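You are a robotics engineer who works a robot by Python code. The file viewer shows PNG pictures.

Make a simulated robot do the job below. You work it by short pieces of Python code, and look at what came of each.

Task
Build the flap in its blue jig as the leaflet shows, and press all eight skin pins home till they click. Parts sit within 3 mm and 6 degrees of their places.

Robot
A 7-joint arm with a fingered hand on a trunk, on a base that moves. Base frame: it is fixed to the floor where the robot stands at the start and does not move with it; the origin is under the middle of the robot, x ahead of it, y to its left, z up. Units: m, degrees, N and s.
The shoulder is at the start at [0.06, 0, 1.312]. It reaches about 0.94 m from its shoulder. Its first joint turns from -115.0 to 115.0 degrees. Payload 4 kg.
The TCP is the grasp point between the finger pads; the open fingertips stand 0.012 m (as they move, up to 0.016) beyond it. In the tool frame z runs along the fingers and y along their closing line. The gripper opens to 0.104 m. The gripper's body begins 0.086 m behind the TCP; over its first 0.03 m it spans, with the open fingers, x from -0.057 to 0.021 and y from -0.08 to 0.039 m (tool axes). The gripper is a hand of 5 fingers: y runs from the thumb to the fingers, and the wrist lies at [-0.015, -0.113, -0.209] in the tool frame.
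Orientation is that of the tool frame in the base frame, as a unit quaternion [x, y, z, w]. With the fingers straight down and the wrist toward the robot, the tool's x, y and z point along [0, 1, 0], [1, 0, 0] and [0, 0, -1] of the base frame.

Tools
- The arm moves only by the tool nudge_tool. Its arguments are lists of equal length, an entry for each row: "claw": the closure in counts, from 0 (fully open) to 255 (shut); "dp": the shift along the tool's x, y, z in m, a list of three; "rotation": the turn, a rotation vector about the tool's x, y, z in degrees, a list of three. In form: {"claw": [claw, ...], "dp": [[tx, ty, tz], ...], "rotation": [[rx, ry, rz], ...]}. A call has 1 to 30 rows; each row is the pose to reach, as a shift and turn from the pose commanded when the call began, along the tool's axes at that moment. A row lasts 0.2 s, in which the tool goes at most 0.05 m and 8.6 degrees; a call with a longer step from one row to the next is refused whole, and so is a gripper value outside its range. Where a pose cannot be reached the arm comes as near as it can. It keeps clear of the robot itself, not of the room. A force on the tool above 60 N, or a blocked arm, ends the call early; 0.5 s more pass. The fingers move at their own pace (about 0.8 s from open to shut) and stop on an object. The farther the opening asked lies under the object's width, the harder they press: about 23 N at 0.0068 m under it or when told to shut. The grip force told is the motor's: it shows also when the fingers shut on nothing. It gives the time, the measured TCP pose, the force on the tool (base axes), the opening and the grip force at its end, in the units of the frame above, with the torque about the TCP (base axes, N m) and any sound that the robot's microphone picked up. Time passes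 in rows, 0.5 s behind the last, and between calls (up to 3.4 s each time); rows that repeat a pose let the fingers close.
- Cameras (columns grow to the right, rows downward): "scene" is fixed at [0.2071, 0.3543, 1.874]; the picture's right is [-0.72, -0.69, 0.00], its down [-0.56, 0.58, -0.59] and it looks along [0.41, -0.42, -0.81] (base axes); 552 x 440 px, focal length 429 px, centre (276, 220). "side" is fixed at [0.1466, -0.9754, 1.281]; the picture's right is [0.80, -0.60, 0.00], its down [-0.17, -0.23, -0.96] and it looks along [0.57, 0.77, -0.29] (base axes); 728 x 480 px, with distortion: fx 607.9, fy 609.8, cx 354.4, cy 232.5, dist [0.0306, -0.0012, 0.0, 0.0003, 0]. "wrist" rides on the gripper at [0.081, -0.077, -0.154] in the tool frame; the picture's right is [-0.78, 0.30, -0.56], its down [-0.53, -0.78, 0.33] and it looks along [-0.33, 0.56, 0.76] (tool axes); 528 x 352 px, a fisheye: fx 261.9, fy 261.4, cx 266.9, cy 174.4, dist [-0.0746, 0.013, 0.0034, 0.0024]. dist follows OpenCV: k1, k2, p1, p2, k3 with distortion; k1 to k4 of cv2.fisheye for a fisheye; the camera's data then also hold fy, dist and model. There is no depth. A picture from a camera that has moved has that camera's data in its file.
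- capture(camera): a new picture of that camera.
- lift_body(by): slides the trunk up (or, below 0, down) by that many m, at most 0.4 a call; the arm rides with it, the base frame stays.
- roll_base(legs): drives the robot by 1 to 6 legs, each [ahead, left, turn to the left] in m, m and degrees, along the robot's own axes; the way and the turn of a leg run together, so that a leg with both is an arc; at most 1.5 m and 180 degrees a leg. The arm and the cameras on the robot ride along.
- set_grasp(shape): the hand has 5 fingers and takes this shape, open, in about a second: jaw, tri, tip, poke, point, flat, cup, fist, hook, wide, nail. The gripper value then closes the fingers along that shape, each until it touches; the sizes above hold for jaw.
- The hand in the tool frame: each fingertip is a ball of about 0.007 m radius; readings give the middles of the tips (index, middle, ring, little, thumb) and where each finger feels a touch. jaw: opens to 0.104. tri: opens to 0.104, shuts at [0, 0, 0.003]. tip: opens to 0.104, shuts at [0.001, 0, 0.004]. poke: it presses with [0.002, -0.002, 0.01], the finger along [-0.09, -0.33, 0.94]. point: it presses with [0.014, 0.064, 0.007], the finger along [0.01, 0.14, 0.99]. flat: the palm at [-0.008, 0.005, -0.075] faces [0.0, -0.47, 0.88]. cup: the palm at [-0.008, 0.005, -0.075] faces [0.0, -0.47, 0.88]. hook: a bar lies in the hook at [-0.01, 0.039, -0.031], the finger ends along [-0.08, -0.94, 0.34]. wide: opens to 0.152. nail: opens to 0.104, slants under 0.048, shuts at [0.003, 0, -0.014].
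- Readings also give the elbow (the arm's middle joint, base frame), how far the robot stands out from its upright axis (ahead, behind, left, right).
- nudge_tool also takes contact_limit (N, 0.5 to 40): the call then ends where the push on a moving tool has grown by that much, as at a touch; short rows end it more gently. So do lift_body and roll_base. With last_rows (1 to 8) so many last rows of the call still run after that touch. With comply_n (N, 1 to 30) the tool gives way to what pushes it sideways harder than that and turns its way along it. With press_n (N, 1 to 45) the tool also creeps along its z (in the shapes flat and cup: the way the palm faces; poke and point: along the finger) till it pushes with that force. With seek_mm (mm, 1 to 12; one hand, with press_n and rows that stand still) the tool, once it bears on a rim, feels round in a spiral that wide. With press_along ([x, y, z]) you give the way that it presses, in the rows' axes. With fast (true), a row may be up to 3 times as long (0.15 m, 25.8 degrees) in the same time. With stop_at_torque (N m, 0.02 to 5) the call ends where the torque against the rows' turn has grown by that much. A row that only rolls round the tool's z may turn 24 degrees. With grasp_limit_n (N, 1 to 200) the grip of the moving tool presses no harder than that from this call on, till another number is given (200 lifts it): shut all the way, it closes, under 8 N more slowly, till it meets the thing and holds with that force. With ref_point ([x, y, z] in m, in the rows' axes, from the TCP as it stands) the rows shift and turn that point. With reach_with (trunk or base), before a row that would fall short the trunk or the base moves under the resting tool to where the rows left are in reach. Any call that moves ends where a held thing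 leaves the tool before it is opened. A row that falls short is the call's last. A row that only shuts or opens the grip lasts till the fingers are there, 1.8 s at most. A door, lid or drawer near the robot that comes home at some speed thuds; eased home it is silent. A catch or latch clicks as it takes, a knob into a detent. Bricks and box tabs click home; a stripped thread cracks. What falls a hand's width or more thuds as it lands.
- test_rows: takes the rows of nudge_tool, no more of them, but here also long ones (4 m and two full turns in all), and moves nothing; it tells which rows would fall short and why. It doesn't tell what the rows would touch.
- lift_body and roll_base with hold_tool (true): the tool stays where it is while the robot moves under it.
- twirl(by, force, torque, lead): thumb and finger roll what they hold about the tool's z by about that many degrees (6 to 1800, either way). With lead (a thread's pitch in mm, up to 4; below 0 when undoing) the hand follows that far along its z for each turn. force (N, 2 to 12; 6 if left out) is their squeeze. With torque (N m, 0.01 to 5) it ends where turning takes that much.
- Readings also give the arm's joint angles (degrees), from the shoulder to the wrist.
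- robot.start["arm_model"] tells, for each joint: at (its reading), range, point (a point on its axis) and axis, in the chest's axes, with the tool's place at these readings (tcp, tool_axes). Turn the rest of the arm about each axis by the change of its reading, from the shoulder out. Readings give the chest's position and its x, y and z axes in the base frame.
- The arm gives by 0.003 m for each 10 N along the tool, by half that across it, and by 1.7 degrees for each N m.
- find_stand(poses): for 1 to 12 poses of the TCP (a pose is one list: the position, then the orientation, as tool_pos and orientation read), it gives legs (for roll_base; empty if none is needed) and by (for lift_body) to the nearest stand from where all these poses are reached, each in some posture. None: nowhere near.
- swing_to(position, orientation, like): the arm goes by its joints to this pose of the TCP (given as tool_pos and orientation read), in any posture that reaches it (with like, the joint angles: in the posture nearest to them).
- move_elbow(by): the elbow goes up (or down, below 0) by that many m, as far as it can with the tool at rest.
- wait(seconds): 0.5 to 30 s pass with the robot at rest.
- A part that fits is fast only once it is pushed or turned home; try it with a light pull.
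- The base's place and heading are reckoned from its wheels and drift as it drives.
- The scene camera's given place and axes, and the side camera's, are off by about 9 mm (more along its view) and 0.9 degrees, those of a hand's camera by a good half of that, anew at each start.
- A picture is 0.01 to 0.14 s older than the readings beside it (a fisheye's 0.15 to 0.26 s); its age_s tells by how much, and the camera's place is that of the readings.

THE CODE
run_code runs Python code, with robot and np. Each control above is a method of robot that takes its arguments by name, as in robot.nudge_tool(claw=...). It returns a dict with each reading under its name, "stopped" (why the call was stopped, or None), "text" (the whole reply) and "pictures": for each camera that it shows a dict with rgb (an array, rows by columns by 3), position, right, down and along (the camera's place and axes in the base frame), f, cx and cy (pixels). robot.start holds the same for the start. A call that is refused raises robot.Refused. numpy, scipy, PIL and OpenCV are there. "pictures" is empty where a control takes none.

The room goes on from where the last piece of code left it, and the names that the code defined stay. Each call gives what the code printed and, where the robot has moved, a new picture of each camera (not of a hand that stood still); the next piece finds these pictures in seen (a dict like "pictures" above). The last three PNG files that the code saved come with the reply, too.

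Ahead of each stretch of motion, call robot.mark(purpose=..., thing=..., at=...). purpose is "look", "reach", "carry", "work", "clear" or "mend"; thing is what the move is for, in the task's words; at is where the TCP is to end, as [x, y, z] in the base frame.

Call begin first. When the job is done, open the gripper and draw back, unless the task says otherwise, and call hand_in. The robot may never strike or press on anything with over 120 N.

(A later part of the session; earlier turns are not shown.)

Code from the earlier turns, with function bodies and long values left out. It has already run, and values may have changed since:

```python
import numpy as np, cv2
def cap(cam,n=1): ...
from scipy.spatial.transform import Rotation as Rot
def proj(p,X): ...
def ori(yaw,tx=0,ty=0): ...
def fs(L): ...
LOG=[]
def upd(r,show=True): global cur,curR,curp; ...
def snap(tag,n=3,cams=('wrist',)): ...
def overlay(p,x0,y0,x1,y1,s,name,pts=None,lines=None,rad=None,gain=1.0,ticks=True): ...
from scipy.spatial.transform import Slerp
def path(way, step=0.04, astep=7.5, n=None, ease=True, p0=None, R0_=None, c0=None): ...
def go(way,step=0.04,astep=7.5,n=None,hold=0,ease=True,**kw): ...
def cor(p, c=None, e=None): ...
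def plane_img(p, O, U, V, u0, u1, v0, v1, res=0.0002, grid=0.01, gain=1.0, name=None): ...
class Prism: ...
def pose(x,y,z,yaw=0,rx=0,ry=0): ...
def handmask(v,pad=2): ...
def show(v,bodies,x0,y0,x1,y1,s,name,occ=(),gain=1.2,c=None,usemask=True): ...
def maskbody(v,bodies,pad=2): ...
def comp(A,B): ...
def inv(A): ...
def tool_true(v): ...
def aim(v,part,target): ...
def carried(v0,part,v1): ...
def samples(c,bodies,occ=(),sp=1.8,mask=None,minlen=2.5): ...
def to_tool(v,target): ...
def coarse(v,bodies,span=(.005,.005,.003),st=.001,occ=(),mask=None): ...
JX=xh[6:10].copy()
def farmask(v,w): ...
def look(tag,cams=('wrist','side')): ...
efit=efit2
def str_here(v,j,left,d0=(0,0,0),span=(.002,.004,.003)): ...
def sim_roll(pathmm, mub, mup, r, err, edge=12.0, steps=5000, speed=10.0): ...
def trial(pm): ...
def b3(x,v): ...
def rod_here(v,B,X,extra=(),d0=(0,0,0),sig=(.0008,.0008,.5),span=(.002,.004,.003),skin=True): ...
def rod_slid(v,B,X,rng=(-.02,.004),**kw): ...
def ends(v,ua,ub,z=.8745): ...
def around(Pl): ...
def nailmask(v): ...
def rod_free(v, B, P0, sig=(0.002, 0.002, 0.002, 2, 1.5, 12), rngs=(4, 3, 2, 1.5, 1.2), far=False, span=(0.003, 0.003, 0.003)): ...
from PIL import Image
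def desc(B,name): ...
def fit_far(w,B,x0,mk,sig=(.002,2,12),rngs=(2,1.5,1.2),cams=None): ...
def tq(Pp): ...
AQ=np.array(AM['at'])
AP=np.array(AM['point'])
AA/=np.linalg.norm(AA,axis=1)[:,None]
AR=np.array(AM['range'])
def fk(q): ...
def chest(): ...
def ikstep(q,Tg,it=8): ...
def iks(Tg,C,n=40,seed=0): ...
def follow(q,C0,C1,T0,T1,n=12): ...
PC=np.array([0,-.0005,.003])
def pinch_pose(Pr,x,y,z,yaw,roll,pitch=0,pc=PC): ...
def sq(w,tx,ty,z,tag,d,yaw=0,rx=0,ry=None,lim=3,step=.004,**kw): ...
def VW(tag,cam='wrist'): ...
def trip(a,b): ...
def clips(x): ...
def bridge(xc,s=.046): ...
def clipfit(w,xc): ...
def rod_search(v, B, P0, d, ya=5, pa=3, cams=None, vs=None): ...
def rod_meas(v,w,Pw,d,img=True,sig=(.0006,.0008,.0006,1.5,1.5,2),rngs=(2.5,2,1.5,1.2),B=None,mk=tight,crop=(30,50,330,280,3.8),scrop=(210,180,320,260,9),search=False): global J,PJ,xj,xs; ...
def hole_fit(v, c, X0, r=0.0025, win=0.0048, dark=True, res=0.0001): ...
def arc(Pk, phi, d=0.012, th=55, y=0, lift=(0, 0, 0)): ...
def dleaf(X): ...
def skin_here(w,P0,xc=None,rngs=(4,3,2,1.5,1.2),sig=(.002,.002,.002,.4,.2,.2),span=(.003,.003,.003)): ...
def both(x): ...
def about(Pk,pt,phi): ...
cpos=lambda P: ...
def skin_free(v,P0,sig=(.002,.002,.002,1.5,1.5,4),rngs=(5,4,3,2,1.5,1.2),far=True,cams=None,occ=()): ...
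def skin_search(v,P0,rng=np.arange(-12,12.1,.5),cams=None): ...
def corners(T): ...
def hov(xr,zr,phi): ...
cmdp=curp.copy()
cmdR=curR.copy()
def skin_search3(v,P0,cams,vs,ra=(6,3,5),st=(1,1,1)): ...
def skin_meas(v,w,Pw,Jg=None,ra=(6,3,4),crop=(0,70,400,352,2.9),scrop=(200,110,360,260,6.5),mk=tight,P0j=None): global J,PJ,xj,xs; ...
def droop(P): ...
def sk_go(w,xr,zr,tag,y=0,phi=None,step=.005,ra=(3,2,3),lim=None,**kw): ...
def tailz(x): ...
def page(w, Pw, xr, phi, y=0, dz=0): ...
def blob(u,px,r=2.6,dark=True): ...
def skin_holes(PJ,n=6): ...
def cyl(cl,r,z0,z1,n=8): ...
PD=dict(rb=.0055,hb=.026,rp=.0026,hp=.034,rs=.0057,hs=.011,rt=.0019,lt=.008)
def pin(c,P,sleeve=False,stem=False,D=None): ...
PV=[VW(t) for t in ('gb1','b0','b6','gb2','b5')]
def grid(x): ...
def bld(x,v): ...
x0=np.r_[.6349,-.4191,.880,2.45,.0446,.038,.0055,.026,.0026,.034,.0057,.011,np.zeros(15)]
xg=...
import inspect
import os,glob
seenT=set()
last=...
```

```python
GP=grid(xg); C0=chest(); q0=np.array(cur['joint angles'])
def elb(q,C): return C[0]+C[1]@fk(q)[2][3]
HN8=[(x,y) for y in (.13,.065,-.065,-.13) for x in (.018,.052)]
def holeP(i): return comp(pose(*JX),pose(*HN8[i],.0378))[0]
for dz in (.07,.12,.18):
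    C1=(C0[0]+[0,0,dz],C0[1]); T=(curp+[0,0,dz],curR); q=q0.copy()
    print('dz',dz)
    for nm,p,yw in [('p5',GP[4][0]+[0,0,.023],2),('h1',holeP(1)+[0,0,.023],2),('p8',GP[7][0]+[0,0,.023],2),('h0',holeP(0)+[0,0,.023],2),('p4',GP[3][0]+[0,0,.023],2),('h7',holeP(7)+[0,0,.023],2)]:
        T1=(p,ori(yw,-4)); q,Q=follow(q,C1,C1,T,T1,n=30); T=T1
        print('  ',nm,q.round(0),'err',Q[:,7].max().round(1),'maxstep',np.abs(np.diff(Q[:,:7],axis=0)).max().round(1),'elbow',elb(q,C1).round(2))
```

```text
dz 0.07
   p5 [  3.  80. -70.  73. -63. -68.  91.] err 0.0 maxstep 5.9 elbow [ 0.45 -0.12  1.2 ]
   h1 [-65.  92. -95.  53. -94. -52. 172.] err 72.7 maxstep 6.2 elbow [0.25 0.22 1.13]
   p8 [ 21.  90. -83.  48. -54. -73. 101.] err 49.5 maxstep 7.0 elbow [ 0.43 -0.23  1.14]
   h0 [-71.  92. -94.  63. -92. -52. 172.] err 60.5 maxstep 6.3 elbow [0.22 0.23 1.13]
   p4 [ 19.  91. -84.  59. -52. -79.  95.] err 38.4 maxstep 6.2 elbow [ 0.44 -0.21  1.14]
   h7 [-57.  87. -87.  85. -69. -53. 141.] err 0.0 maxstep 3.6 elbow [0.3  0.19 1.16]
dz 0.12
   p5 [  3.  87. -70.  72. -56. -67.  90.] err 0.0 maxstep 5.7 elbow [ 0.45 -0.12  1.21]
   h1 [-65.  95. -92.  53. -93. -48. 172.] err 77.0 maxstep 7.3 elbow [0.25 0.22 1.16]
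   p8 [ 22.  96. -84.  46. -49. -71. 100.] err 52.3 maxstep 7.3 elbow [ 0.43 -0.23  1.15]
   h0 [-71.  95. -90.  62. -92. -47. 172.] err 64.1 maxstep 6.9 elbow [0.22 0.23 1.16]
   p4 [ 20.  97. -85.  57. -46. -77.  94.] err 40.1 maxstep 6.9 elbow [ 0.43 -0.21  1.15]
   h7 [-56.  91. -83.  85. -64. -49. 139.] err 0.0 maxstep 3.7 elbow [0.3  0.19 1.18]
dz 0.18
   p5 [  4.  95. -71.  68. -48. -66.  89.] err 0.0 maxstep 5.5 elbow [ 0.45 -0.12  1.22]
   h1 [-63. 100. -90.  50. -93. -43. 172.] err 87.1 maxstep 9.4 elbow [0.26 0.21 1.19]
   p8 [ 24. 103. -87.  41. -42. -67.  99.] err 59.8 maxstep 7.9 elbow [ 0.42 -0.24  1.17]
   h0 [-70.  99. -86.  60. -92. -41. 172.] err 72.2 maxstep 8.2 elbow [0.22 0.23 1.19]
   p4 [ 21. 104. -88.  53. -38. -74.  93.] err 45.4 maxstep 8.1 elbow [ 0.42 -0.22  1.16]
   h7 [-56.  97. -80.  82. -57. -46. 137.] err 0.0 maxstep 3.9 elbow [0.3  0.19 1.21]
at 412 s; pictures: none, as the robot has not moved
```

```python
print(np.round(AP,3),np.round(AA,2),AQ)
def sols(T,C,n=150,seed=0):
    rg=np.random.default_rng(seed); out=[]
    for k in range(n):
        q,e=ikstep(rg.uniform(AR[:,0],AR[:,1]),comp(inv(C),T),it=30)
        if e<1e-3: out.append(q)
    return np.array(out)
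def margin(q): return np.minimum(q-AR[:,0],AR[:,1]-q).min()
C1=(C0[0]+[0,0,.12],C0[1])
seq=[(GP[4][0],2),(holeP(1),2),(GP[7][0],2),(holeP(0),2),(GP[3][0],2),(holeP(7),2)]
S=sols((GP[4][0]+[0,0,.023],ori(2,-4)),C1,n=80)
res=[]
for q in S:
    qs=[q]; T=(seq[0][0]+[0,0,.023],ori(2,-4)); m=margin(q); er=0
    for p,yw in seq[1:3]:
        T1=(p+[0,0,.023],ori(yw,-4)); q,Q=follow(q,C1,C1,T,T1,n=12); T=T1; qs.append(q); m=min(m,min(margin(a) for a in Q[:,:7])); er=max(er,Q[:,7].max())
    res.append((m,er,qs))
res.sort(key=lambda a:-a[0])
for m,er,qs in res[:14]: print(round(m),round(er,1),[a.round().astype(int).tolist() for a in qs],elb(qs[0],C1).round(2),elb(qs[1],C1).round(2))
```

```text
[[ 0.06   0.001 -0.1  ]
 [ 0.06   0.001  0.   ]
 [ 0.049 -0.047  0.093]
 [ 0.025 -0.158  0.31 ]
 [ 0.064 -0.228  0.232]
 [ 0.146 -0.378  0.067]
 [ 0.188 -0.378  0.011]] [[ 0.   -0.   -1.  ]
 [ 0.98 -0.22  0.  ]
 [-0.1  -0.45  0.89]
 [ 0.94  0.26  0.24]
 [ 0.35 -0.63 -0.7 ]
 [ 0.78 -0.22  0.59]
 [ 0.6  -0.   -0.8 ]] [ 102.45   27.65   30.65  111.51   35.63   40.11 -102.73]
44 0.0 [[40, 63, 4, 72, -118, -25, 87], [-16, 79, 57, 53, -103, 56, 79], [67, 90, 70, 46, -51, 40, -39]] [ 0.35 -0.3   1.35] [ 0.43 -0.    1.25]
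44 0.0 [[40, 63, 5, 72, -119, -25, 87], [-16, 79, 57, 53, -103, 56, 79], [67, 90, 70, 46, -50, 40, -39]] [ 0.34 -0.3   1.35] [ 0.43 -0.    1.25]
44 0.0 [[55, 68, 32, 72, 7, 16, -57], [-62, 82, -65, 53, 55, 35, 20], [54, 76, 22, 46, 20, 35, -69]] [ 0.29 -0.36  1.32] [0.27 0.21 1.23]
44 0.0 [[50, 65, 22, 72, 31, 18, -74], [-30, 69, 18, 53, 113, -39, -103], [54, 76, 22, 46, 20, 35, -69]] [ 0.31 -0.34  1.34] [0.39 0.07 1.32]
44 0.0 [[55, 67, 30, 72, 11, 16, -60], [-63, 83, -66, 53, 57, 36, 19], [54, 76, 22, 46, 20, 35, -69]] [ 0.29 -0.36  1.33] [0.26 0.21 1.23]
44 0.0 [[43, 63, 10, 72, 54, 22, -89], [-18, 77, 50, 53, 83, -53, -100], [41, 75, -10, 46, 61, 43, -83]] [ 0.33 -0.31  1.35] [0.43 0.01 1.27]
42 0.0 [[5, 82, -62, 72, 118, 62, -94], [-63, 85, -71, 53, 63, 38, 18], [27, 83, -52, 46, 102, 59, -87]] [ 0.45 -0.13  1.24] [0.26 0.21 1.22]
42 0.0 [[70, 84, 66, 72, -70, 29, -8], [-16, 80, 59, 53, -105, 57, 79], [67, 91, 73, 46, -55, 41, -37]] [ 0.23 -0.43  1.23] [ 0.44 -0.    1.25]
40 0.0 [[72, 90, 75, 72, -82, 35, -5], [-13, 87, 74, 53, -118, 64, 76], [68, 94, 81, 46, -64, 44, -35]] [ 0.21 -0.43  1.19] [ 0.45 -0.02  1.21]
25 0.0 [[20, 67, -30, 72, 93, 43, -100], [-40, 68, -3, 53, 139, -32, -112], [34, 77, -29, 46, 80, 50, -87]] [ 0.41 -0.21  1.33] [0.35 0.11 1.32]
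14 0.0 [[25, 65, -21, 72, 86, 38, -100], [-43, 68, -11, 53, 150, -30, -117], [42, 75, -8, 46, 58, 42, -83]] [ 0.39 -0.23  1.34] [0.34 0.12 1.32]
12 0.0 [[51, 65, 23, 72, -152, -18, 107], [-32, 68, 14, 53, -62, 38, 76], [29, 81, -45, 46, -85, -56, 93]] [ 0.31 -0.34  1.34] [0.38 0.08 1.32]
12 0.0 [[69, 118, 116, 72, -118, 62, -11], [-14, 105, 113, 53, -152, 77, 62], [65, 111, 121, 46, -105, 60, -33]] [ 0.21 -0.39  1.03] [ 0.43 -0.02  1.1 ]
8 0.0 [[67, 121, 122, 72, -122, 66, -13], [-15, 107, 117, 53, -155, 78, 60], [63, 112, 127, 46, -110, 62, -34]] [ 0.22 -0.38  1.01] [ 0.43 -0.01  1.09]
at 412 s; pictures: none, as the robot has not moved
```

```python
order=[(4,0),(5,1),(6,2),(7,3),(0,4),(1,5),(2,6),(3,7)]
def sim(q,C,yp=2,yh=2,pr=False):
    T=(GP[4][0]+[0,0,.023],ori(yp,-4)); q,e=ikstep(q,comp(inv(C),T),it=30); m=99; m6=99; er=0; ms=0
    for k,(ip,ih) in enumerate(order):
        for p,yw in ((GP[ip][0],yp),(holeP(ih),yh)):
            T1=(p+[0,0,.023],ori(yw,-4)); q,Q=follow(q,C,C,T,T1,n=16); T=T1
            m=min(m,min(margin(a) for a in Q[:,:7])); m6=min(m6,np.abs(Q[:,5]).min()); er=max(er,Q[:,7].max()); ms=max(ms,np.abs(np.diff(Q[:,:7],axis=0)).max())
            if pr and k in (0,3,7): print('    ',q.round().astype(int).tolist(),elb(q,C).round(2))
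    return round(m),round(m6),round(er,1),round(ms,1)
for dz in (.07,.12):
    C1=(C0[0]+[0,0,dz],C0[1])
    for q in ([5,82,-62,72,118,62,-94],[20,67,-30,72,93,43,-100],[43,63,10,72,54,22,-89],[70,84,66,72,110,-29,-188+360],[70,84,66,72,-70,29,-8]):
        print(dz,q,sim(q,C1,pr=(dz==.07)))
```

```text
[4, 77, -65, 73, 113, 65, -90] [ 0.45 -0.12  1.22]
     [-71, 81, -76, 63, 67, 41, 12] [0.22 0.23 1.19]
     [28, 76, -45, 48, 91, 58, -84] [ 0.4  -0.26  1.22]
     [-62, 73, -63, 66, 60, 33, 5] [0.26 0.2  1.24]
     [34, 68, -30, 59, 80, 53, -93] [ 0.37 -0.28  1.27]
     [-39, 54, -38, 85, 68, 16, -38] [0.32 0.08 1.35]
0.07 [5, 82, -62, 72, 118, 62, -94] (41, 0, np.float64(1.5), np.float64(22.6))
     [18, 62, -33, 73, 89, 45, -95] [ 0.4 -0.2  1.3]
     [-35, 59, 11, 63, 121, -38, -103] [0.35 0.07 1.32]
     [34, 72, -30, 48, 77, 52, -84] [ 0.38 -0.28  1.25]
     [-62, 72, -61, 66, 57, 32, 6] [0.26 0.19 1.24]
     [38, 66, -21, 59, 73, 49, -92] [ 0.36 -0.29  1.28]
     [-39, 53, -37, 85, 66, 16, -37] [0.32 0.08 1.35]
0.07 [20, 67, -30, 72, 93, 43, -100] (42, 0, np.float64(0.0), np.float64(22.0))
     [41, 57, 6, 73, 52, 26, -83] [ 0.33 -0.29  1.33]
     [-24, 62, 32, 63, 101, -47, -97] [0.39 0.03 1.3 ]
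     [34, 72, -28, 48, 75, 51, -83] [ 0.38 -0.28  1.25]
     [-62, 72, -61, 66, 57, 32, 6] [0.26 0.19 1.24]
     [38, 66, -21, 59, 73, 49, -91] [ 0.36 -0.29  1.28]
     [-39, 53, -37, 85, 66, 16, -37] [0.32 0.08 1.35]
0.07 [43, 63, 10, 72, 54, 22, -89] (42, 0, np.float64(0.0), np.float64(21.8))
     [71, 79, 68, 73, 114, -32, 172] [ 0.22 -0.42  1.21]
     [-53, 66, -33, 47, 164, -45, 172] [0.3  0.16 1.28]
     [64, 78, 53, 48, 155, -38, 135] [ 0.26 -0.41  1.21]
     [-47, 62, -30, 54, 164, -37, 172] [0.32 0.13 1.3 ]
     [72, 75, 54, 59, 153, -35, 135] [ 0.21 -0.42  1.23]
     [-24, 48, -15, 83, 164, -11, 172] [0.34 0.01 1.37]
0.07 [70, 84, 66, 72, 110, -29, 172] (0, 0, np.float64(255.5), np.float64(16.9))
     [71, 79, 69, 73, -68, 33, -7] [ 0.22 -0.42  1.2 ]
     [-15, 71, 56, 63, -99, 59, 83] [ 0.42 -0.01  1.25]
     [68, 87, 75, 48, -55, 45, -34] [ 0.24 -0.42  1.16]
     [-15, 62, 36, 66, -82, 44, 79] [ 0.4  -0.02  1.3 ]
     [76, 85, 74, 59, -56, 42, -32] [ 0.19 -0.44  1.17]
     [8, 52, 35, 85, -87, 28, 77] [ 0.38 -0.14  1.35]
0.07 [70, 84, 66, 72, -70, 29, -8] (14, 0, np.float64(0.0), np.float64(28.8))
0.12 [5, 82, -62, 72, 118, 62, -94] (40, 0, np.float64(0.0), np.float64(38.9))
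0.12 [20, 67, -30, 72, 93, 43, -100] (0, 0, np.float64(136.2), np.float64(27.3))
0.12 [43, 63, 10, 72, 54, 22, -89] (0, 0, np.float64(150.2), np.float64(35.7))
0.12 [70, 84, 66, 72, 110, -29, 172] (0, 0, np.float64(266.7), np.float64(18.0))
0.12 [70, 84, 66, 72, -70, 29, -8] (4, 0, np.float64(0.0), np.float64(44.1))
at 412 s; pictures: none, as the robot has not moved
```

```python
for dz in (.0,.07):
    C1=(C0[0]+[0,0,dz],C0[1])
    for yp,yh in ((2,30),(2,47),(2,60),(-38,20)):
        for q in ([5,82,-62,72,118,62,-94],[20,67,-30,72,93,43,-100]):
            print(dz,yp,yh,q,sim(q,C1,yp,yh,pr=(dz==.07 and yh==47 and q[0]==20)))
```

```text
0.0 2 30 [5, 82, -62, 72, 118, 62, -94] (43, 46, np.float64(0.0), np.float64(10.9))
0.0 2 30 [20, 67, -30, 72, 93, 43, -100] (46, 23, np.float64(0.0), np.float64(10.9))
0.0 2 47 [5, 82, -62, 72, 118, 62, -94] (40, 54, np.float64(0.0), np.float64(10.2))
0.0 2 47 [20, 67, -30, 72, 93, 43, -100] (46, 30, np.float64(0.0), np.float64(10.2))
0.0 2 60 [5, 82, -62, 72, 118, 62, -94] (36, 62, np.float64(0.0), np.float64(10.3))
0.0 2 60 [20, 67, -30, 72, 93, 43, -100] (46, 37, np.float64(0.0), np.float64(10.3))
0.0 -38 20 [5, 82, -62, 72, 118, 62, -94] (44, 31, np.float64(0.0), np.float64(8.8))
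0.0 -38 20 [20, 67, -30, 72, 93, 43, -100] (49, 8, np.float64(0.0), np.float64(8.8))
0.07 2 30 [5, 82, -62, 72, 118, 62, -94] (46, 37, np.float64(0.0), np.float64(11.0))
0.07 2 30 [20, 67, -30, 72, 93, 43, -100] (46, 8, np.float64(0.0), np.float64(11.5))
0.07 2 47 [5, 82, -62, 72, 118, 62, -94] (43, 48, np.float64(0.0), np.float64(10.3))
     [18, 62, -33, 73, 89, 45, -95] [ 0.4 -0.2  1.3]
     [-45, 60, -26, 65, 67, 30, -60] [0.32 0.11 1.32]
     [33, 72, -31, 48, 78, 52, -84] [ 0.38 -0.28  1.24]
     [-35, 59, -21, 64, 65, 32, -66] [0.35 0.07 1.32]
     [35, 67, -28, 59, 79, 52, -93] [ 0.37 -0.28  1.28]
     [-14, 53, -16, 76, 70, 39, -91] [ 0.37 -0.03  1.35]
0.07 2 47 [20, 67, -30, 72, 93, 43, -100] (46, 23, np.float64(0.0), np.float64(10.3))
0.07 2 60 [5, 82, -62, 72, 118, 62, -94] (39, 56, np.float64(0.0), np.float64(10.0))
0.07 2 60 [20, 67, -30, 72, 93, 43, -100] (46, 32, np.float64(0.0), np.float64(10.0))
0.07 -38 20 [5, 82, -62, 72, 118, 62, -94] (46, 16, np.float64(0.0), np.float64(8.6))
0.07 -38 20 [20, 67, -30, 72, 93, 43, -100] (45, 0, np.float64(0.0), np.float64(16.4))
at 412 s; pictures: none, as the robot has not moved
```

```python
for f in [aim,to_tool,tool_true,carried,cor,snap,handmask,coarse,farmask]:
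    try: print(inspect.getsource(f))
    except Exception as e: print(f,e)
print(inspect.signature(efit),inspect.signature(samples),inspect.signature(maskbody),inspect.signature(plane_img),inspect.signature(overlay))
C1=(C0[0]+[0,0,.07],C0[1])
Th=(GP[4][0]+[0,0,.023+.04],ori(2,-4))
qh,e=ikstep([4,77,-65,73,113,65,-90],comp(inv(C1),Th),it=30); print(qh.round(1),e)
for u in np.linspace(0,1,11):
    q=q0*(1-u)+qh*u; p,R,P,A=fk(q); T=comp(C1,(p,R)); print(round(u,1),T[0].round(3),'z axis',T[1][:,2].round(2),'cam',(T[0]+T[1]@[.081,-.077,-.154]).round(2),'elbow',elb(q,C1).round(2))
```

```text
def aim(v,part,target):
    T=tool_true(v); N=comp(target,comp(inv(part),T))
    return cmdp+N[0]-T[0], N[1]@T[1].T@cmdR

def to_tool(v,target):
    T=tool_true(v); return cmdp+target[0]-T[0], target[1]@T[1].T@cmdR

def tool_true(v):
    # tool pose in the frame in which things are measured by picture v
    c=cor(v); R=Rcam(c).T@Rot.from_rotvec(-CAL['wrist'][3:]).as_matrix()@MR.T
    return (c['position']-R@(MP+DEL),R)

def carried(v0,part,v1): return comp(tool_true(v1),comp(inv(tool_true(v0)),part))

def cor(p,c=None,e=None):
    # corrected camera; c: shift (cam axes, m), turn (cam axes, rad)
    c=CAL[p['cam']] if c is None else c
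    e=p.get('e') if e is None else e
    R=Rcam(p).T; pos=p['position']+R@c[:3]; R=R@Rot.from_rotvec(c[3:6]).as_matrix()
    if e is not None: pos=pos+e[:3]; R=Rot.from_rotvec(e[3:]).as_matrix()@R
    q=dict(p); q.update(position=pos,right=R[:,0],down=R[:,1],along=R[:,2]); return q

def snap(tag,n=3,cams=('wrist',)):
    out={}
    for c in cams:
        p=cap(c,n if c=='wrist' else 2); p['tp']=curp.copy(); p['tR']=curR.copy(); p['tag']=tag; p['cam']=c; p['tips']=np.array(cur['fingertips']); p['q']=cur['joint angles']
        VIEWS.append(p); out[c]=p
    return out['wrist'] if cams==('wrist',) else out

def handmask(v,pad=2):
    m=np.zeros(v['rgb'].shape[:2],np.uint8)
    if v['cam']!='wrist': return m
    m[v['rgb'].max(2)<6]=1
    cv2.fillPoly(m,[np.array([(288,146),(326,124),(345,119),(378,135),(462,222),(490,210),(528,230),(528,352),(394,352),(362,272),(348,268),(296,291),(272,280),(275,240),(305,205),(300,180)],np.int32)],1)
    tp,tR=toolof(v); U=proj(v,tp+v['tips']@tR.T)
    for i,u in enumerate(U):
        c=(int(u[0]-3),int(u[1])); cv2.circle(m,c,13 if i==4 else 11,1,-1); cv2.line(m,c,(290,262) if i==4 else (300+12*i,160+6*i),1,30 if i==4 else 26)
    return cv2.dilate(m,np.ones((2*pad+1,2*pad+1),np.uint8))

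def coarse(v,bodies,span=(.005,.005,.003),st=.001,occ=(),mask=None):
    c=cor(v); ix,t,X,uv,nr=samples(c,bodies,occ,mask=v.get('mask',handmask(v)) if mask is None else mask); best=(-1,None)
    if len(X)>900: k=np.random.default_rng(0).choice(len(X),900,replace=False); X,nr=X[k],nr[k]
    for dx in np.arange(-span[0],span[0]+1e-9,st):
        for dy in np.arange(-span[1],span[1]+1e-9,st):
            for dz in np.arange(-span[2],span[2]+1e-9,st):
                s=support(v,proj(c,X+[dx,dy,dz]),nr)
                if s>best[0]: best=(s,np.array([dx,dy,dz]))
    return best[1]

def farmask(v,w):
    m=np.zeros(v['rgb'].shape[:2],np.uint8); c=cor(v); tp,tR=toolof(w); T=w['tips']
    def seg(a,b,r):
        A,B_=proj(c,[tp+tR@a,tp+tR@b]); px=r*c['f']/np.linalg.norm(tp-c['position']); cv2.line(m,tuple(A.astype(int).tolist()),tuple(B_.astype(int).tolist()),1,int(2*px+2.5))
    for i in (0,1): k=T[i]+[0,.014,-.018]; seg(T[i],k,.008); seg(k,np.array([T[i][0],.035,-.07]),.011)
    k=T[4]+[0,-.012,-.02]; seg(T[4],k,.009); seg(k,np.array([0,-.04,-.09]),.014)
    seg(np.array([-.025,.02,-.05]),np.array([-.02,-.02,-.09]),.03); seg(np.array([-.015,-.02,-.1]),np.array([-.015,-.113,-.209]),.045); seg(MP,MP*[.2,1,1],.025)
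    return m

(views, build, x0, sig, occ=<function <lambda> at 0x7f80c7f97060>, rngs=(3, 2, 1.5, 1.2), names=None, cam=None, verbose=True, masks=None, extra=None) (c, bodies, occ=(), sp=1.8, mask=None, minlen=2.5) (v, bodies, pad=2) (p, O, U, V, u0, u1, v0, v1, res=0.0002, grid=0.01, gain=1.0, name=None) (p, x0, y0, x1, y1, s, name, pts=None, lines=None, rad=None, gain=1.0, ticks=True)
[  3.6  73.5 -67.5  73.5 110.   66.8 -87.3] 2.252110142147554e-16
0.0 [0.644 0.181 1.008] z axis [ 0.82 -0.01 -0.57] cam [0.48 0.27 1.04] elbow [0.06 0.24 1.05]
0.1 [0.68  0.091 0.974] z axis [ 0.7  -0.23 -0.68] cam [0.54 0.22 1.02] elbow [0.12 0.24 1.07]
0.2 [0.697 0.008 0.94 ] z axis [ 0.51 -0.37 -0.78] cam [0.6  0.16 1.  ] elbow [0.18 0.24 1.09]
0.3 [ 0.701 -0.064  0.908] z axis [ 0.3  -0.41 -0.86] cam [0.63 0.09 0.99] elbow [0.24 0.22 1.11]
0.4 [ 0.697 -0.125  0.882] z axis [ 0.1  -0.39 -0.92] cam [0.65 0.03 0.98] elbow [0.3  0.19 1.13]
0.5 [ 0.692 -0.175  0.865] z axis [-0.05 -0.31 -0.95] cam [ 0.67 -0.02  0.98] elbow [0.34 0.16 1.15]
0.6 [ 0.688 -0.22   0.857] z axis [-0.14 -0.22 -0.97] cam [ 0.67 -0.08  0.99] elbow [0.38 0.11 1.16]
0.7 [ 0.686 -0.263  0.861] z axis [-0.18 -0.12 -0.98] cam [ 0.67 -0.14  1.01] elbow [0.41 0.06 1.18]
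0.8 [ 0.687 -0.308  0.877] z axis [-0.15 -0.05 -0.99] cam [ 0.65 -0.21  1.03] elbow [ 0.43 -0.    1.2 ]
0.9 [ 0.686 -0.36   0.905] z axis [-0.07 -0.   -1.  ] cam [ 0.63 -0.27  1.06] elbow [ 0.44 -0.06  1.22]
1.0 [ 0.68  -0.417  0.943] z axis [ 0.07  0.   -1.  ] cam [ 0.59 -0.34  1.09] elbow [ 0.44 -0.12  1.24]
at 412 s; pictures: none, as the robot has not moved
```

```python
def simpath(L,q=None,C=None):
    q=np.array(cur['joint angles']) if q is None else q; C=C or chest(); Q=[]; T=(cmdp,cmdR)
    for p,R,c in L:
        q,Qq=follow(q,C,C,T,(p,R),n=3); T=(p,R); Q.append(Qq[-1])
    return np.array(Q)
C1=chest()
PY=np.array([0,.0012,0.003])   # pin axis in the tool frame at tip height
def pinT(P,yaw,h=.020,roll=4):
    R=ori(yaw,-roll); return (P+[0,0,h]-R@PY,R)
Th=pinT(GP[4][0]+[0,0,.035],2.4)
qh,e=ikstep([4,72,-60,73,113,70,-90],comp(inv(C1),Th),it=30); print(qh.round(1))
way=[]
for u,z in ((.08,.985),(.3,1.01),(.55,1.01),(.8,.99)):
    p,R,P,A=fk(q0*(1-u)+qh*u); T=comp(C1,(p,R)); way.append((np.r_[T[0][:2],z],T[1],234-20*u))
way[0]=(np.array([.642,.16,.985]),way[0][1],232)
way.append((Th[0],Th[1],210))
L=path(way); Q=simpath(L); print(len(L))
for (p,R,c),q in zip(L,Q): print(p.round(3),R[:,2].round(2),q.round(0))
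```

```text
[  3.5  66.9 -69.2  72.5 102.9  69.3 -82.9]
19
[0.642 0.179 0.95 ] [ 0.8  -0.05 -0.59] [-97. 102. -84. 105.  55.  -4.  52.   0.]
[0.642 0.169 0.974] [ 0.76 -0.13 -0.63] [-97.  98. -88. 105.  51.   4.  49.   0.]
[0.643 0.152 0.988] [ 0.7  -0.21 -0.68] [-95.  94. -90. 104.  48.  10.  46.   0.]
[0.651 0.125 0.995] [ 0.64 -0.25 -0.73] [-92.  88. -89. 103.  46.  12.  41.   0.]
[0.665 0.089 1.001] [ 0.57 -0.29 -0.77] [-88.  82. -88. 103.  43.  12.  36.   0.]
[0.68  0.047 1.006] [ 0.5  -0.32 -0.8 ] [-82.  77. -86. 101.  41.  13.  31.   0.]
[0.695 0.004 1.008] [ 0.42 -0.36 -0.83] [-76.  72. -84.  99.  39.  15.  27.   0.]
[ 0.703 -0.039  1.01 ] [ 0.34 -0.39 -0.86] [-70.  69. -83.  97.  37.  17.  24.   0.]
[ 0.704 -0.077  1.01 ] [ 0.25 -0.38 -0.89] [-64.  64. -80.  95.  35.  20.  18.   0.]
[ 0.702 -0.115  1.01 ] [ 0.13 -0.34 -0.93] [-56.  57. -75.  93.  33.  24.  11.   0.]
[ 0.7   -0.153  1.01 ] [ 0.02 -0.29 -0.96] [-48.  52. -71.  88.  32.  30.   5.   0.]
[ 0.698 -0.192  1.01 ] [-0.09 -0.24 -0.97] [-38.  50. -67.  83.  32.  38.  -1.   0.]
[ 0.697 -0.23   1.007] [-0.1  -0.17 -0.98] [-28.  46. -58.  82.  35.  37. -13.   0.]
[ 0.697 -0.269  0.999] [-0.11 -0.1  -0.99] [-16.  44. -50.  79.  39.  40. -24.   0.]
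[ 0.695 -0.306  0.99 ] [-0.13 -0.03 -0.99] [ -4.  45. -42.  74.  44.  45. -34.   0.]
[ 0.692 -0.342  0.978] [-0.07 -0.03 -1.  ] [  5.  44. -35.  75.  50.  42. -48.   0.]
[ 0.687 -0.377  0.962] [-0.01 -0.02 -1.  ] [ 14.  45. -28.  75.  57.  41. -63.   0.]
[ 0.681 -0.404  0.947] [ 0.04 -0.   -1.  ] [ 22.  47. -23.  73.  62.  42. -74.   0.]
[ 0.678 -0.417  0.938] [ 0.07  0.   -1.  ] [ 25.  48. -21.  72.  64.  44. -80.   0.]
at 412 s; pictures: none, as the robot has not moved
```

```python
sl=Slerp([0,1],Rot.from_matrix([cmdR,Th[1]]))
for a in (0,.1):
    way=[(np.array([.640,.165,.985]),sl(a).as_matrix(),232),(np.array([.69,-.02,1.02]),sl(.3+a).as_matrix(),225),(np.array([.685,-.36,.975]),sl(.93).as_matrix(),212),(Th[0],Th[1],210)]
    L=path(way,step=.045); Q=simpath(L); print(len(L))
    for (p,R,c),q in zip(L,Q): print(p.round(3),R[:,2].round(2),q.round(0))
```

```text
18
[0.641 0.178 0.955] [ 0.82 -0.01 -0.57] [-97. 100. -82. 107.  53. -10.  53.   0.]
[0.64  0.166 0.984] [ 0.82 -0.01 -0.57] [-96.  92. -81. 110.  47. -14.  52.   0.]
[0.645 0.143 0.997] [ 0.79 -0.01 -0.61] [-93.  82. -78. 113.  37. -20.  52.   0.]
[0.657 0.107 1.007] [ 0.76 -0.   -0.65] [-87.  71. -75. 115.  25. -26.  52.   0.]
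[0.672 0.064 1.014] [ 0.72  0.   -0.69] [-79.  63. -73. 116.  13. -31.  53.   0.]
[0.685 0.019 1.019] [ 0.68  0.   -0.73] [-70.  55. -70. 116.   2. -34.  53.   0.]
[ 0.69  -0.022  1.02 ] [ 0.64  0.01 -0.77] [-62.  49. -68. 116.  -9. -36.  55.   0.]
[ 0.69  -0.062  1.019] [ 0.59  0.01 -0.81] [-55.  44. -66. 115. -21. -37.  57.   0.]
[ 0.69  -0.102  1.017] [ 0.53  0.01 -0.85] [-46.  40. -63. 114. -33. -37.  60.   0.]
[ 0.689 -0.143  1.014] [ 0.47  0.01 -0.88] [-37.  38. -60. 111. -45. -37.  65.   0.]
[ 0.689 -0.184  1.009] [ 0.42  0.01 -0.91] [-29.  38. -57. 107. -57. -39.  72.   0.]
[ 0.688 -0.225  1.003] [ 0.35  0.01 -0.93] [-22.  40. -56. 103. -67. -42.  79.   0.]
[ 0.688 -0.265  0.997] [ 0.29  0.01 -0.96] [-15.  43. -56.  97. -75. -46.  85.   0.]
[ 0.687 -0.304  0.989] [ 0.23  0.01 -0.97] [ -9.  46. -56.  91. -81. -51.  90.   0.]
[ 0.686 -0.342  0.98 ] [ 0.16  0.01 -0.99] [ -4.  50. -57.  85. -86. -55.  94.   0.]
[ 0.684 -0.378  0.967] [ 0.11  0.01 -0.99] [  2.  54. -56.  78. -88. -58.  96.   0.]
[ 0.68  -0.404  0.948] [ 0.08  0.   -1.  ] [  6.  58. -56.  75. -88. -60.  96.   0.]
[ 0.678 -0.417  0.938] [ 0.07  0.   -1.  ] [  8.  59. -55.  72. -88. -61.  96.   0.]
18
[0.641 0.178 0.955] [ 0.81 -0.01 -0.59] [-96.  96. -81. 107.  50. -11.  52.   0.]
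[0.64  0.166 0.984] [ 0.77 -0.   -0.64] [-95.  83. -78. 110.  39. -16.  50.   0.]
[0.645 0.143 0.997] [ 0.73 -0.   -0.68] [-91.  73. -76. 113.  30. -20.  49.   0.]
[0.657 0.107 1.007] [ 0.7   0.   -0.72] [-84.  63. -73. 114.  19. -24.  48.   0.]
[0.672 0.064 1.014] [ 0.65  0.01 -0.76] [-76.  54. -70. 115.   8. -27.  48.   0.]
[0.685 0.019 1.019] [ 0.61  0.01 -0.79] [-67.  47. -66. 114.  -4. -29.  49.   0.]
[ 0.69  -0.022  1.02 ] [ 0.57  0.01 -0.82] [-58.  41. -62. 114. -15. -29.  50.   0.]
[ 0.69  -0.062  1.019] [ 0.52  0.01 -0.85] [-49.  36. -58. 113. -26. -29.  52.   0.]
[ 0.69  -0.102  1.017] [ 0.47  0.01 -0.88] [-39.  33. -53. 111. -38. -29.  57.   0.]
[ 0.689 -0.143  1.014] [ 0.42  0.01 -0.91] [-30.  32. -48. 109. -52. -29.  64.   0.]
[ 0.689 -0.184  1.009] [ 0.37  0.01 -0.93] [-21.  32. -46. 106. -64. -32.  72.   0.]
[ 0.688 -0.225  1.003] [ 0.32  0.01 -0.95] [-15.  35. -46. 101. -75. -35.  80.   0.]
[ 0.688 -0.265  0.997] [ 0.27  0.01 -0.96] [ -9.  38. -46.  96. -82. -40.  86.   0.]
[ 0.687 -0.304  0.989] [ 0.21  0.01 -0.98] [ -4.  42. -47.  91. -88. -45.  90.   0.]
[ 0.686 -0.342  0.98 ] [ 0.16  0.01 -0.99] [  1.  46. -48.  84. -92. -50.  94.   0.]
[ 0.684 -0.378  0.967] [ 0.11  0.01 -0.99] [  6.  50. -48.  78. -94. -54.  96.   0.]
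[ 0.68  -0.404  0.948] [ 0.08  0.   -1.  ] [  9.  54. -48.  75. -94. -55.  96.   0.]
[ 0.678 -0.417  0.938] [ 0.07  0.   -1.  ] [ 11.  56. -48.  72. -95. -56.  96.   0.]
at 412 s; pictures: none, as the robot has not moved
```

```python
way=[]
for u,z in ((.08,.985),(.3,1.01),(.55,1.01),(.8,.99)):
    p,R,P,A=fk(q0*(1-u)+qh*u); T=comp(C1,(p,R)); way.append((np.r_[T[0][:2],z],T[1],234-20*u))
way[0]=(np.array([.642,.16,.985]),way[0][1],232)
way.append((Th[0]+[0,0,.003],Th[1],210))
robot.mark(purpose='reach',thing='skin pin',at=[float(a) for a in pinT(GP[4][0],2.4)[0]])
r=go(way,hold=3)
v=look('p1a',cams=('wrist','side','scene'))
PD.update(rb=.0056,hb=.0262,rp=.0027,hp=.0336,rs=.0059,hs=.0113)
c=cor(v); show(v,[pin(c,P,sleeve=True) for P in GP],150,60,450,300,4,'a.png',usemask=False)
print(np.array(cur['fingertips'])*1e3)
```

```text
t 417.0 pos [ 0.6798 -0.4132  0.9416] pos-cmd mm [1.4 4.1 0.4] rot-cmd [ 0.    0.03 -0.21] F [0.1, 1.5, 0.2] T [-0.01, 0.0, 0.02] open 0.0158 grip 0.0 q [23.1, 47.6, -22.7, 73.5, 65.4, 43.6, -79.1] stopped None
   > mean force: [0.0, -0.01, -0.22]
   > joints allow a turn about the tool's z of: [150.0, -70.0]
[[  8.5  16.3   4.7]
 [ -7.9  16.    4.3]
 [-25.1  -6.3 -56.2]
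 [-35.4  -9.5 -61.5]
 [ -0.3 -17.1   3. ]]
at 417 s; pictures: scene, wrist, side, a.png
```

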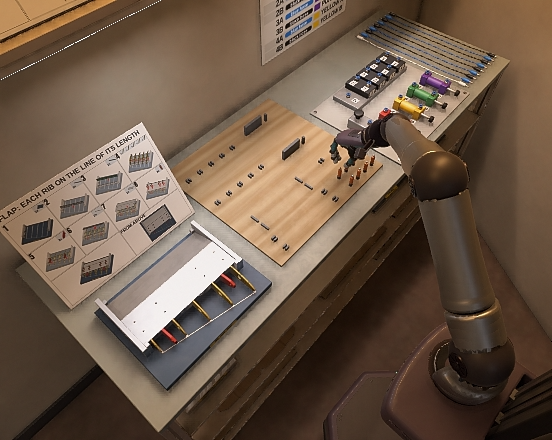

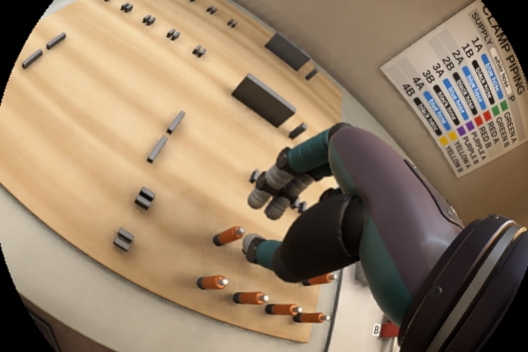

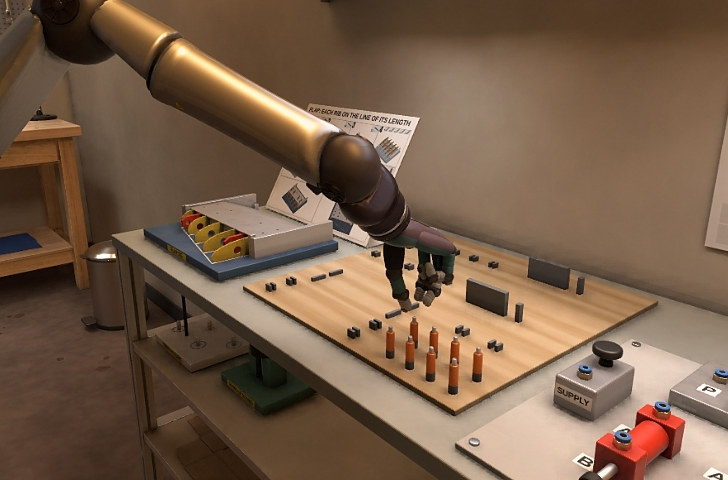

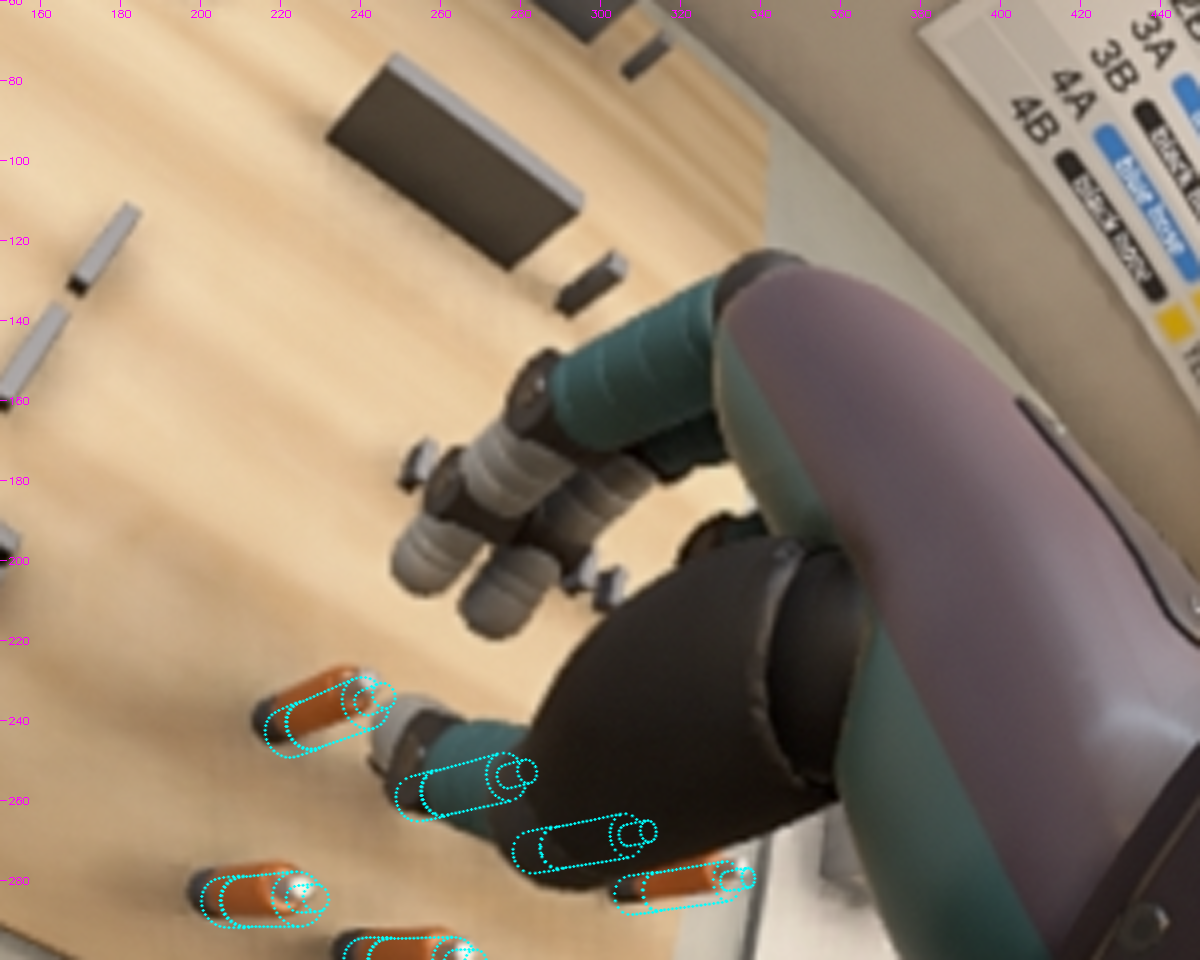

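```python
LEFTP=list(range(8))
def gridfit(v,left,x0=(0,0,0,0),name='a.png',sz=.0015):
    def ps(x):
        g=np.array(xg[:6]); g[:4]+=x[:4]; return grid(g)
    def b(x,u): c=cor(u); G=ps(x); return [pin(c,G[i],sleeve=True) for i in left]+[([cyl((c['position']-G[i][0])@G[i][1],PD['rs'],-PD['hs'],0)],G[i]) for i in range(8) if i not in left]
    x=np.array(x0,float); x[:3]+=coarse(v,b(x,v),span=(.006,.006,0))
    x=efit([v],b,x,[.003,.003,sz,.3],names='dx dy dz yaw',rngs=(2,1.5,1.2))
    show(v,b(x,v),170,190,370,345,6,name)
    return x,ps(x)
xo,G1=gridfit(v,LEFTP)
print(xo, G1[4][0], 'tool true', tool_true(v)[0], curp)
for cam in ('side','scene'):
    u=VW('p1a',cam); c=cor(u); U=proj(c,[G1[4][0],G1[3][0]]); m=U.mean(0).astype(int)
    w=60 if cam=='side' else 40
    show(u,[pin(c,P,sleeve=True) for P in G1],m[0]-w,m[1]-w,m[0]+w,m[1]+w//2,8 if cam=='side' else 12,'b.png' if cam=='side' else 'c.png',usemask=False)
```

```text
n, mad: [(155, 0.14)]
dx 0.0002(0.0002), dy 0.0041(0.0002), dz 0.0010(0.0007), yaw 0.3968(0.0855)
[0.0002 0.0041 0.001  0.3968] [ 0.6801 -0.4128  0.8813] tool true [ 0.6803 -0.4133  0.9418] [ 0.6798 -0.4132  0.9416]
at 417 s; pictures: a.png, b.png, c.png
```

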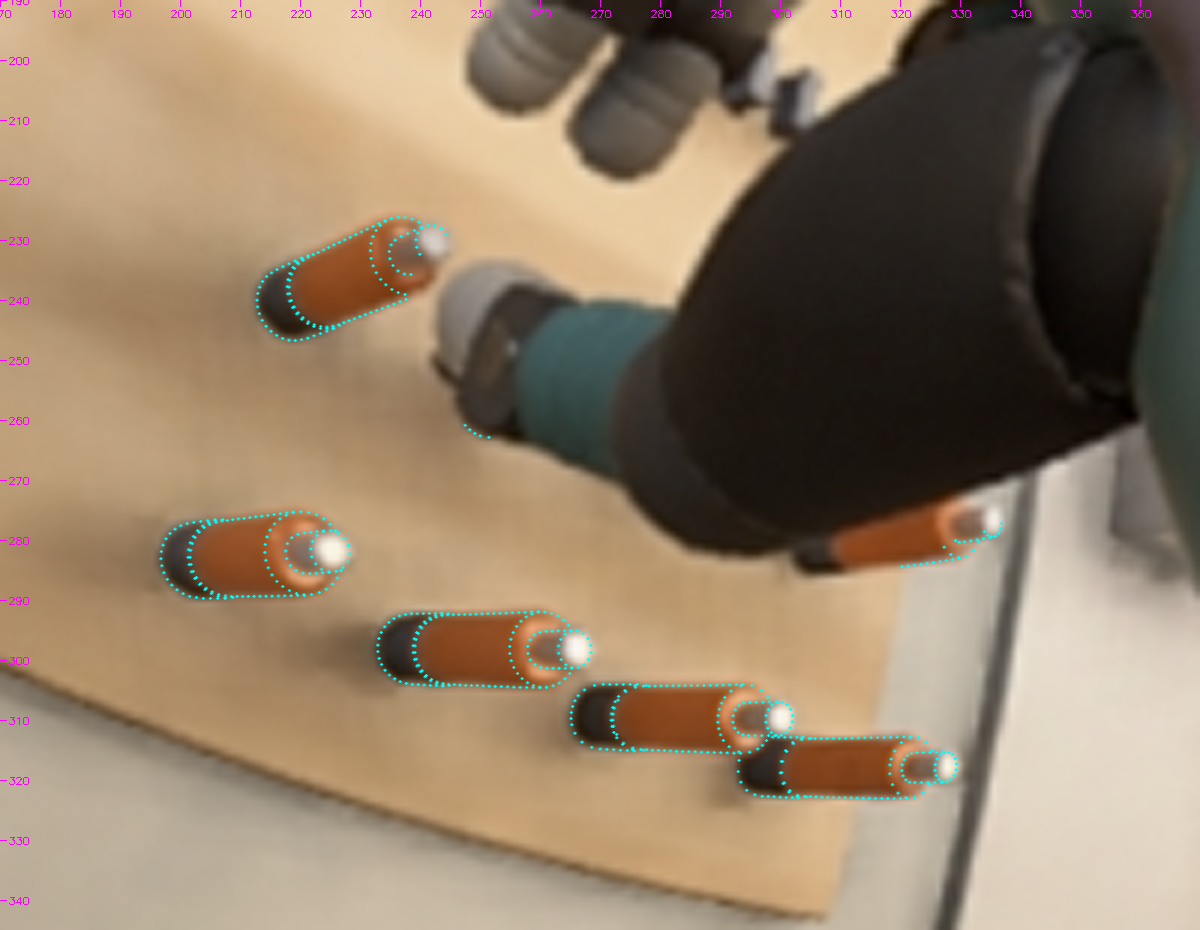

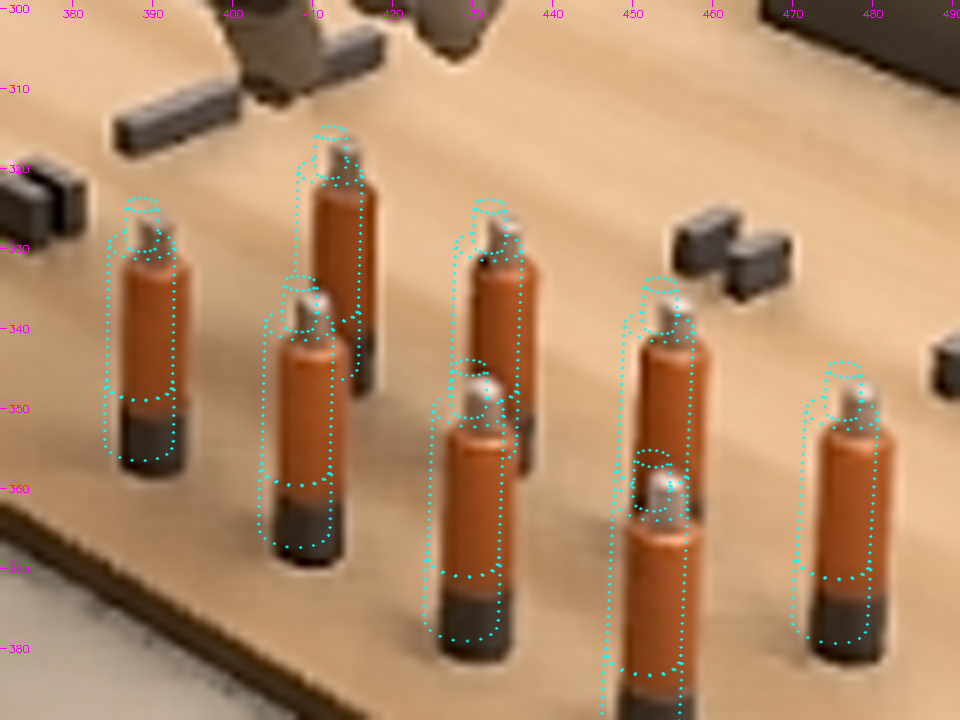

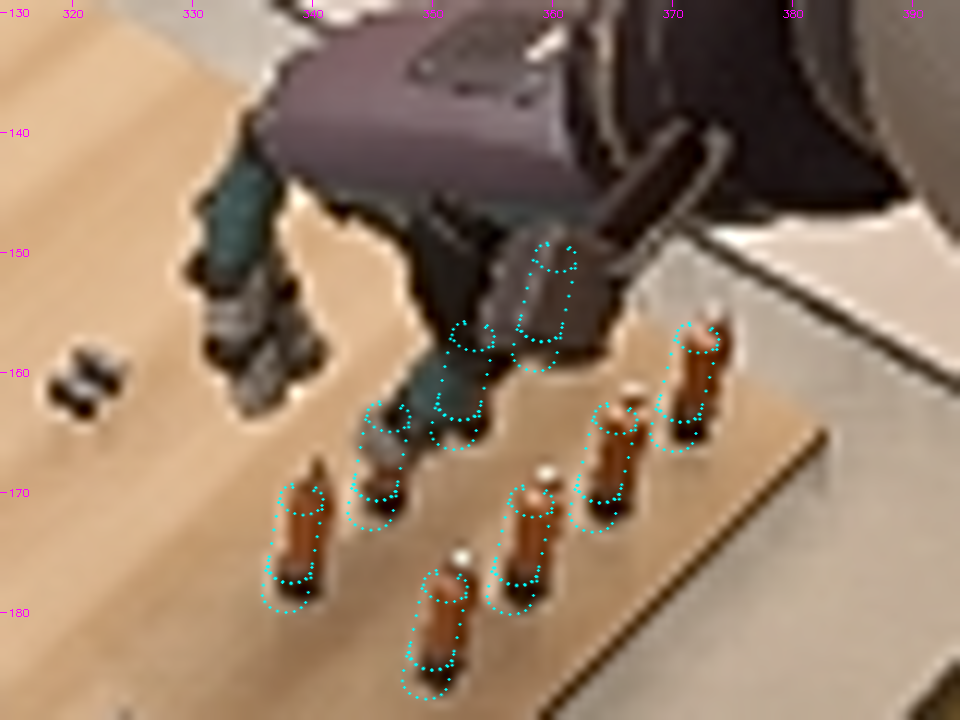

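```python
HG=.018
T=pinT(G1[4][0]+[.0002,-.0002,-.0005],2.4,h=HG); p,R=to_tool(v,T)
r=go([(np.r_[p[:2],p[2]+.022],R,212),(p,R,216)],step=.012,hold=3)
v=look('p1b',cams=('wrist','side'))
xo2,G2=gridfit(v,LEFTP,x0=xo)
Tt=tool_true(v); print('pin at tip height in tool',((G2[4][0]+[0,0,HG]-Tt[0])@Tt[1]*1e3).round(1)); print((np.array(cur['fingertips'])[[0,1,4]]*1e3).round(1).tolist())
c=cor(v); show(v,[pin(c,G2[4],sleeve=True)],215,180,305,260,12,'b.png',usemask=False)
```

```text
t 418.9 pos [ 0.6764 -0.4159  0.9006] pos-cmd mm [-0.6  1.1 -0.5] rot-cmd [ 0.02  0.16 -0.08] F [0.1, -0.4, 0.2] T [0.05, -0.01, 0.02] open 0.015 grip 0.0 q [24.5, 51.0, -21.0, 74.6, 69.9, 41.3, -85.5] stopped None
   > mean force: [-0.01, 0.18, 0.25]
   > joints allow a turn about the tool's z of: [150.0, -70.0]
n, mad: [(224, 0.15)]
dx 0.0011(0.0001), dy 0.0020(0.0002), dz 0.0017(0.0004), yaw 0.2588(0.0647)
pin at tip height in tool [2.6 3.3 1.6]
[[8.3, 14.8, 4.7], [-7.9, 16.0, 4.3], [0.4, -16.2, 3.9]]
at 419 s; pictures: scene, wrist, side, a.png, b.png
```

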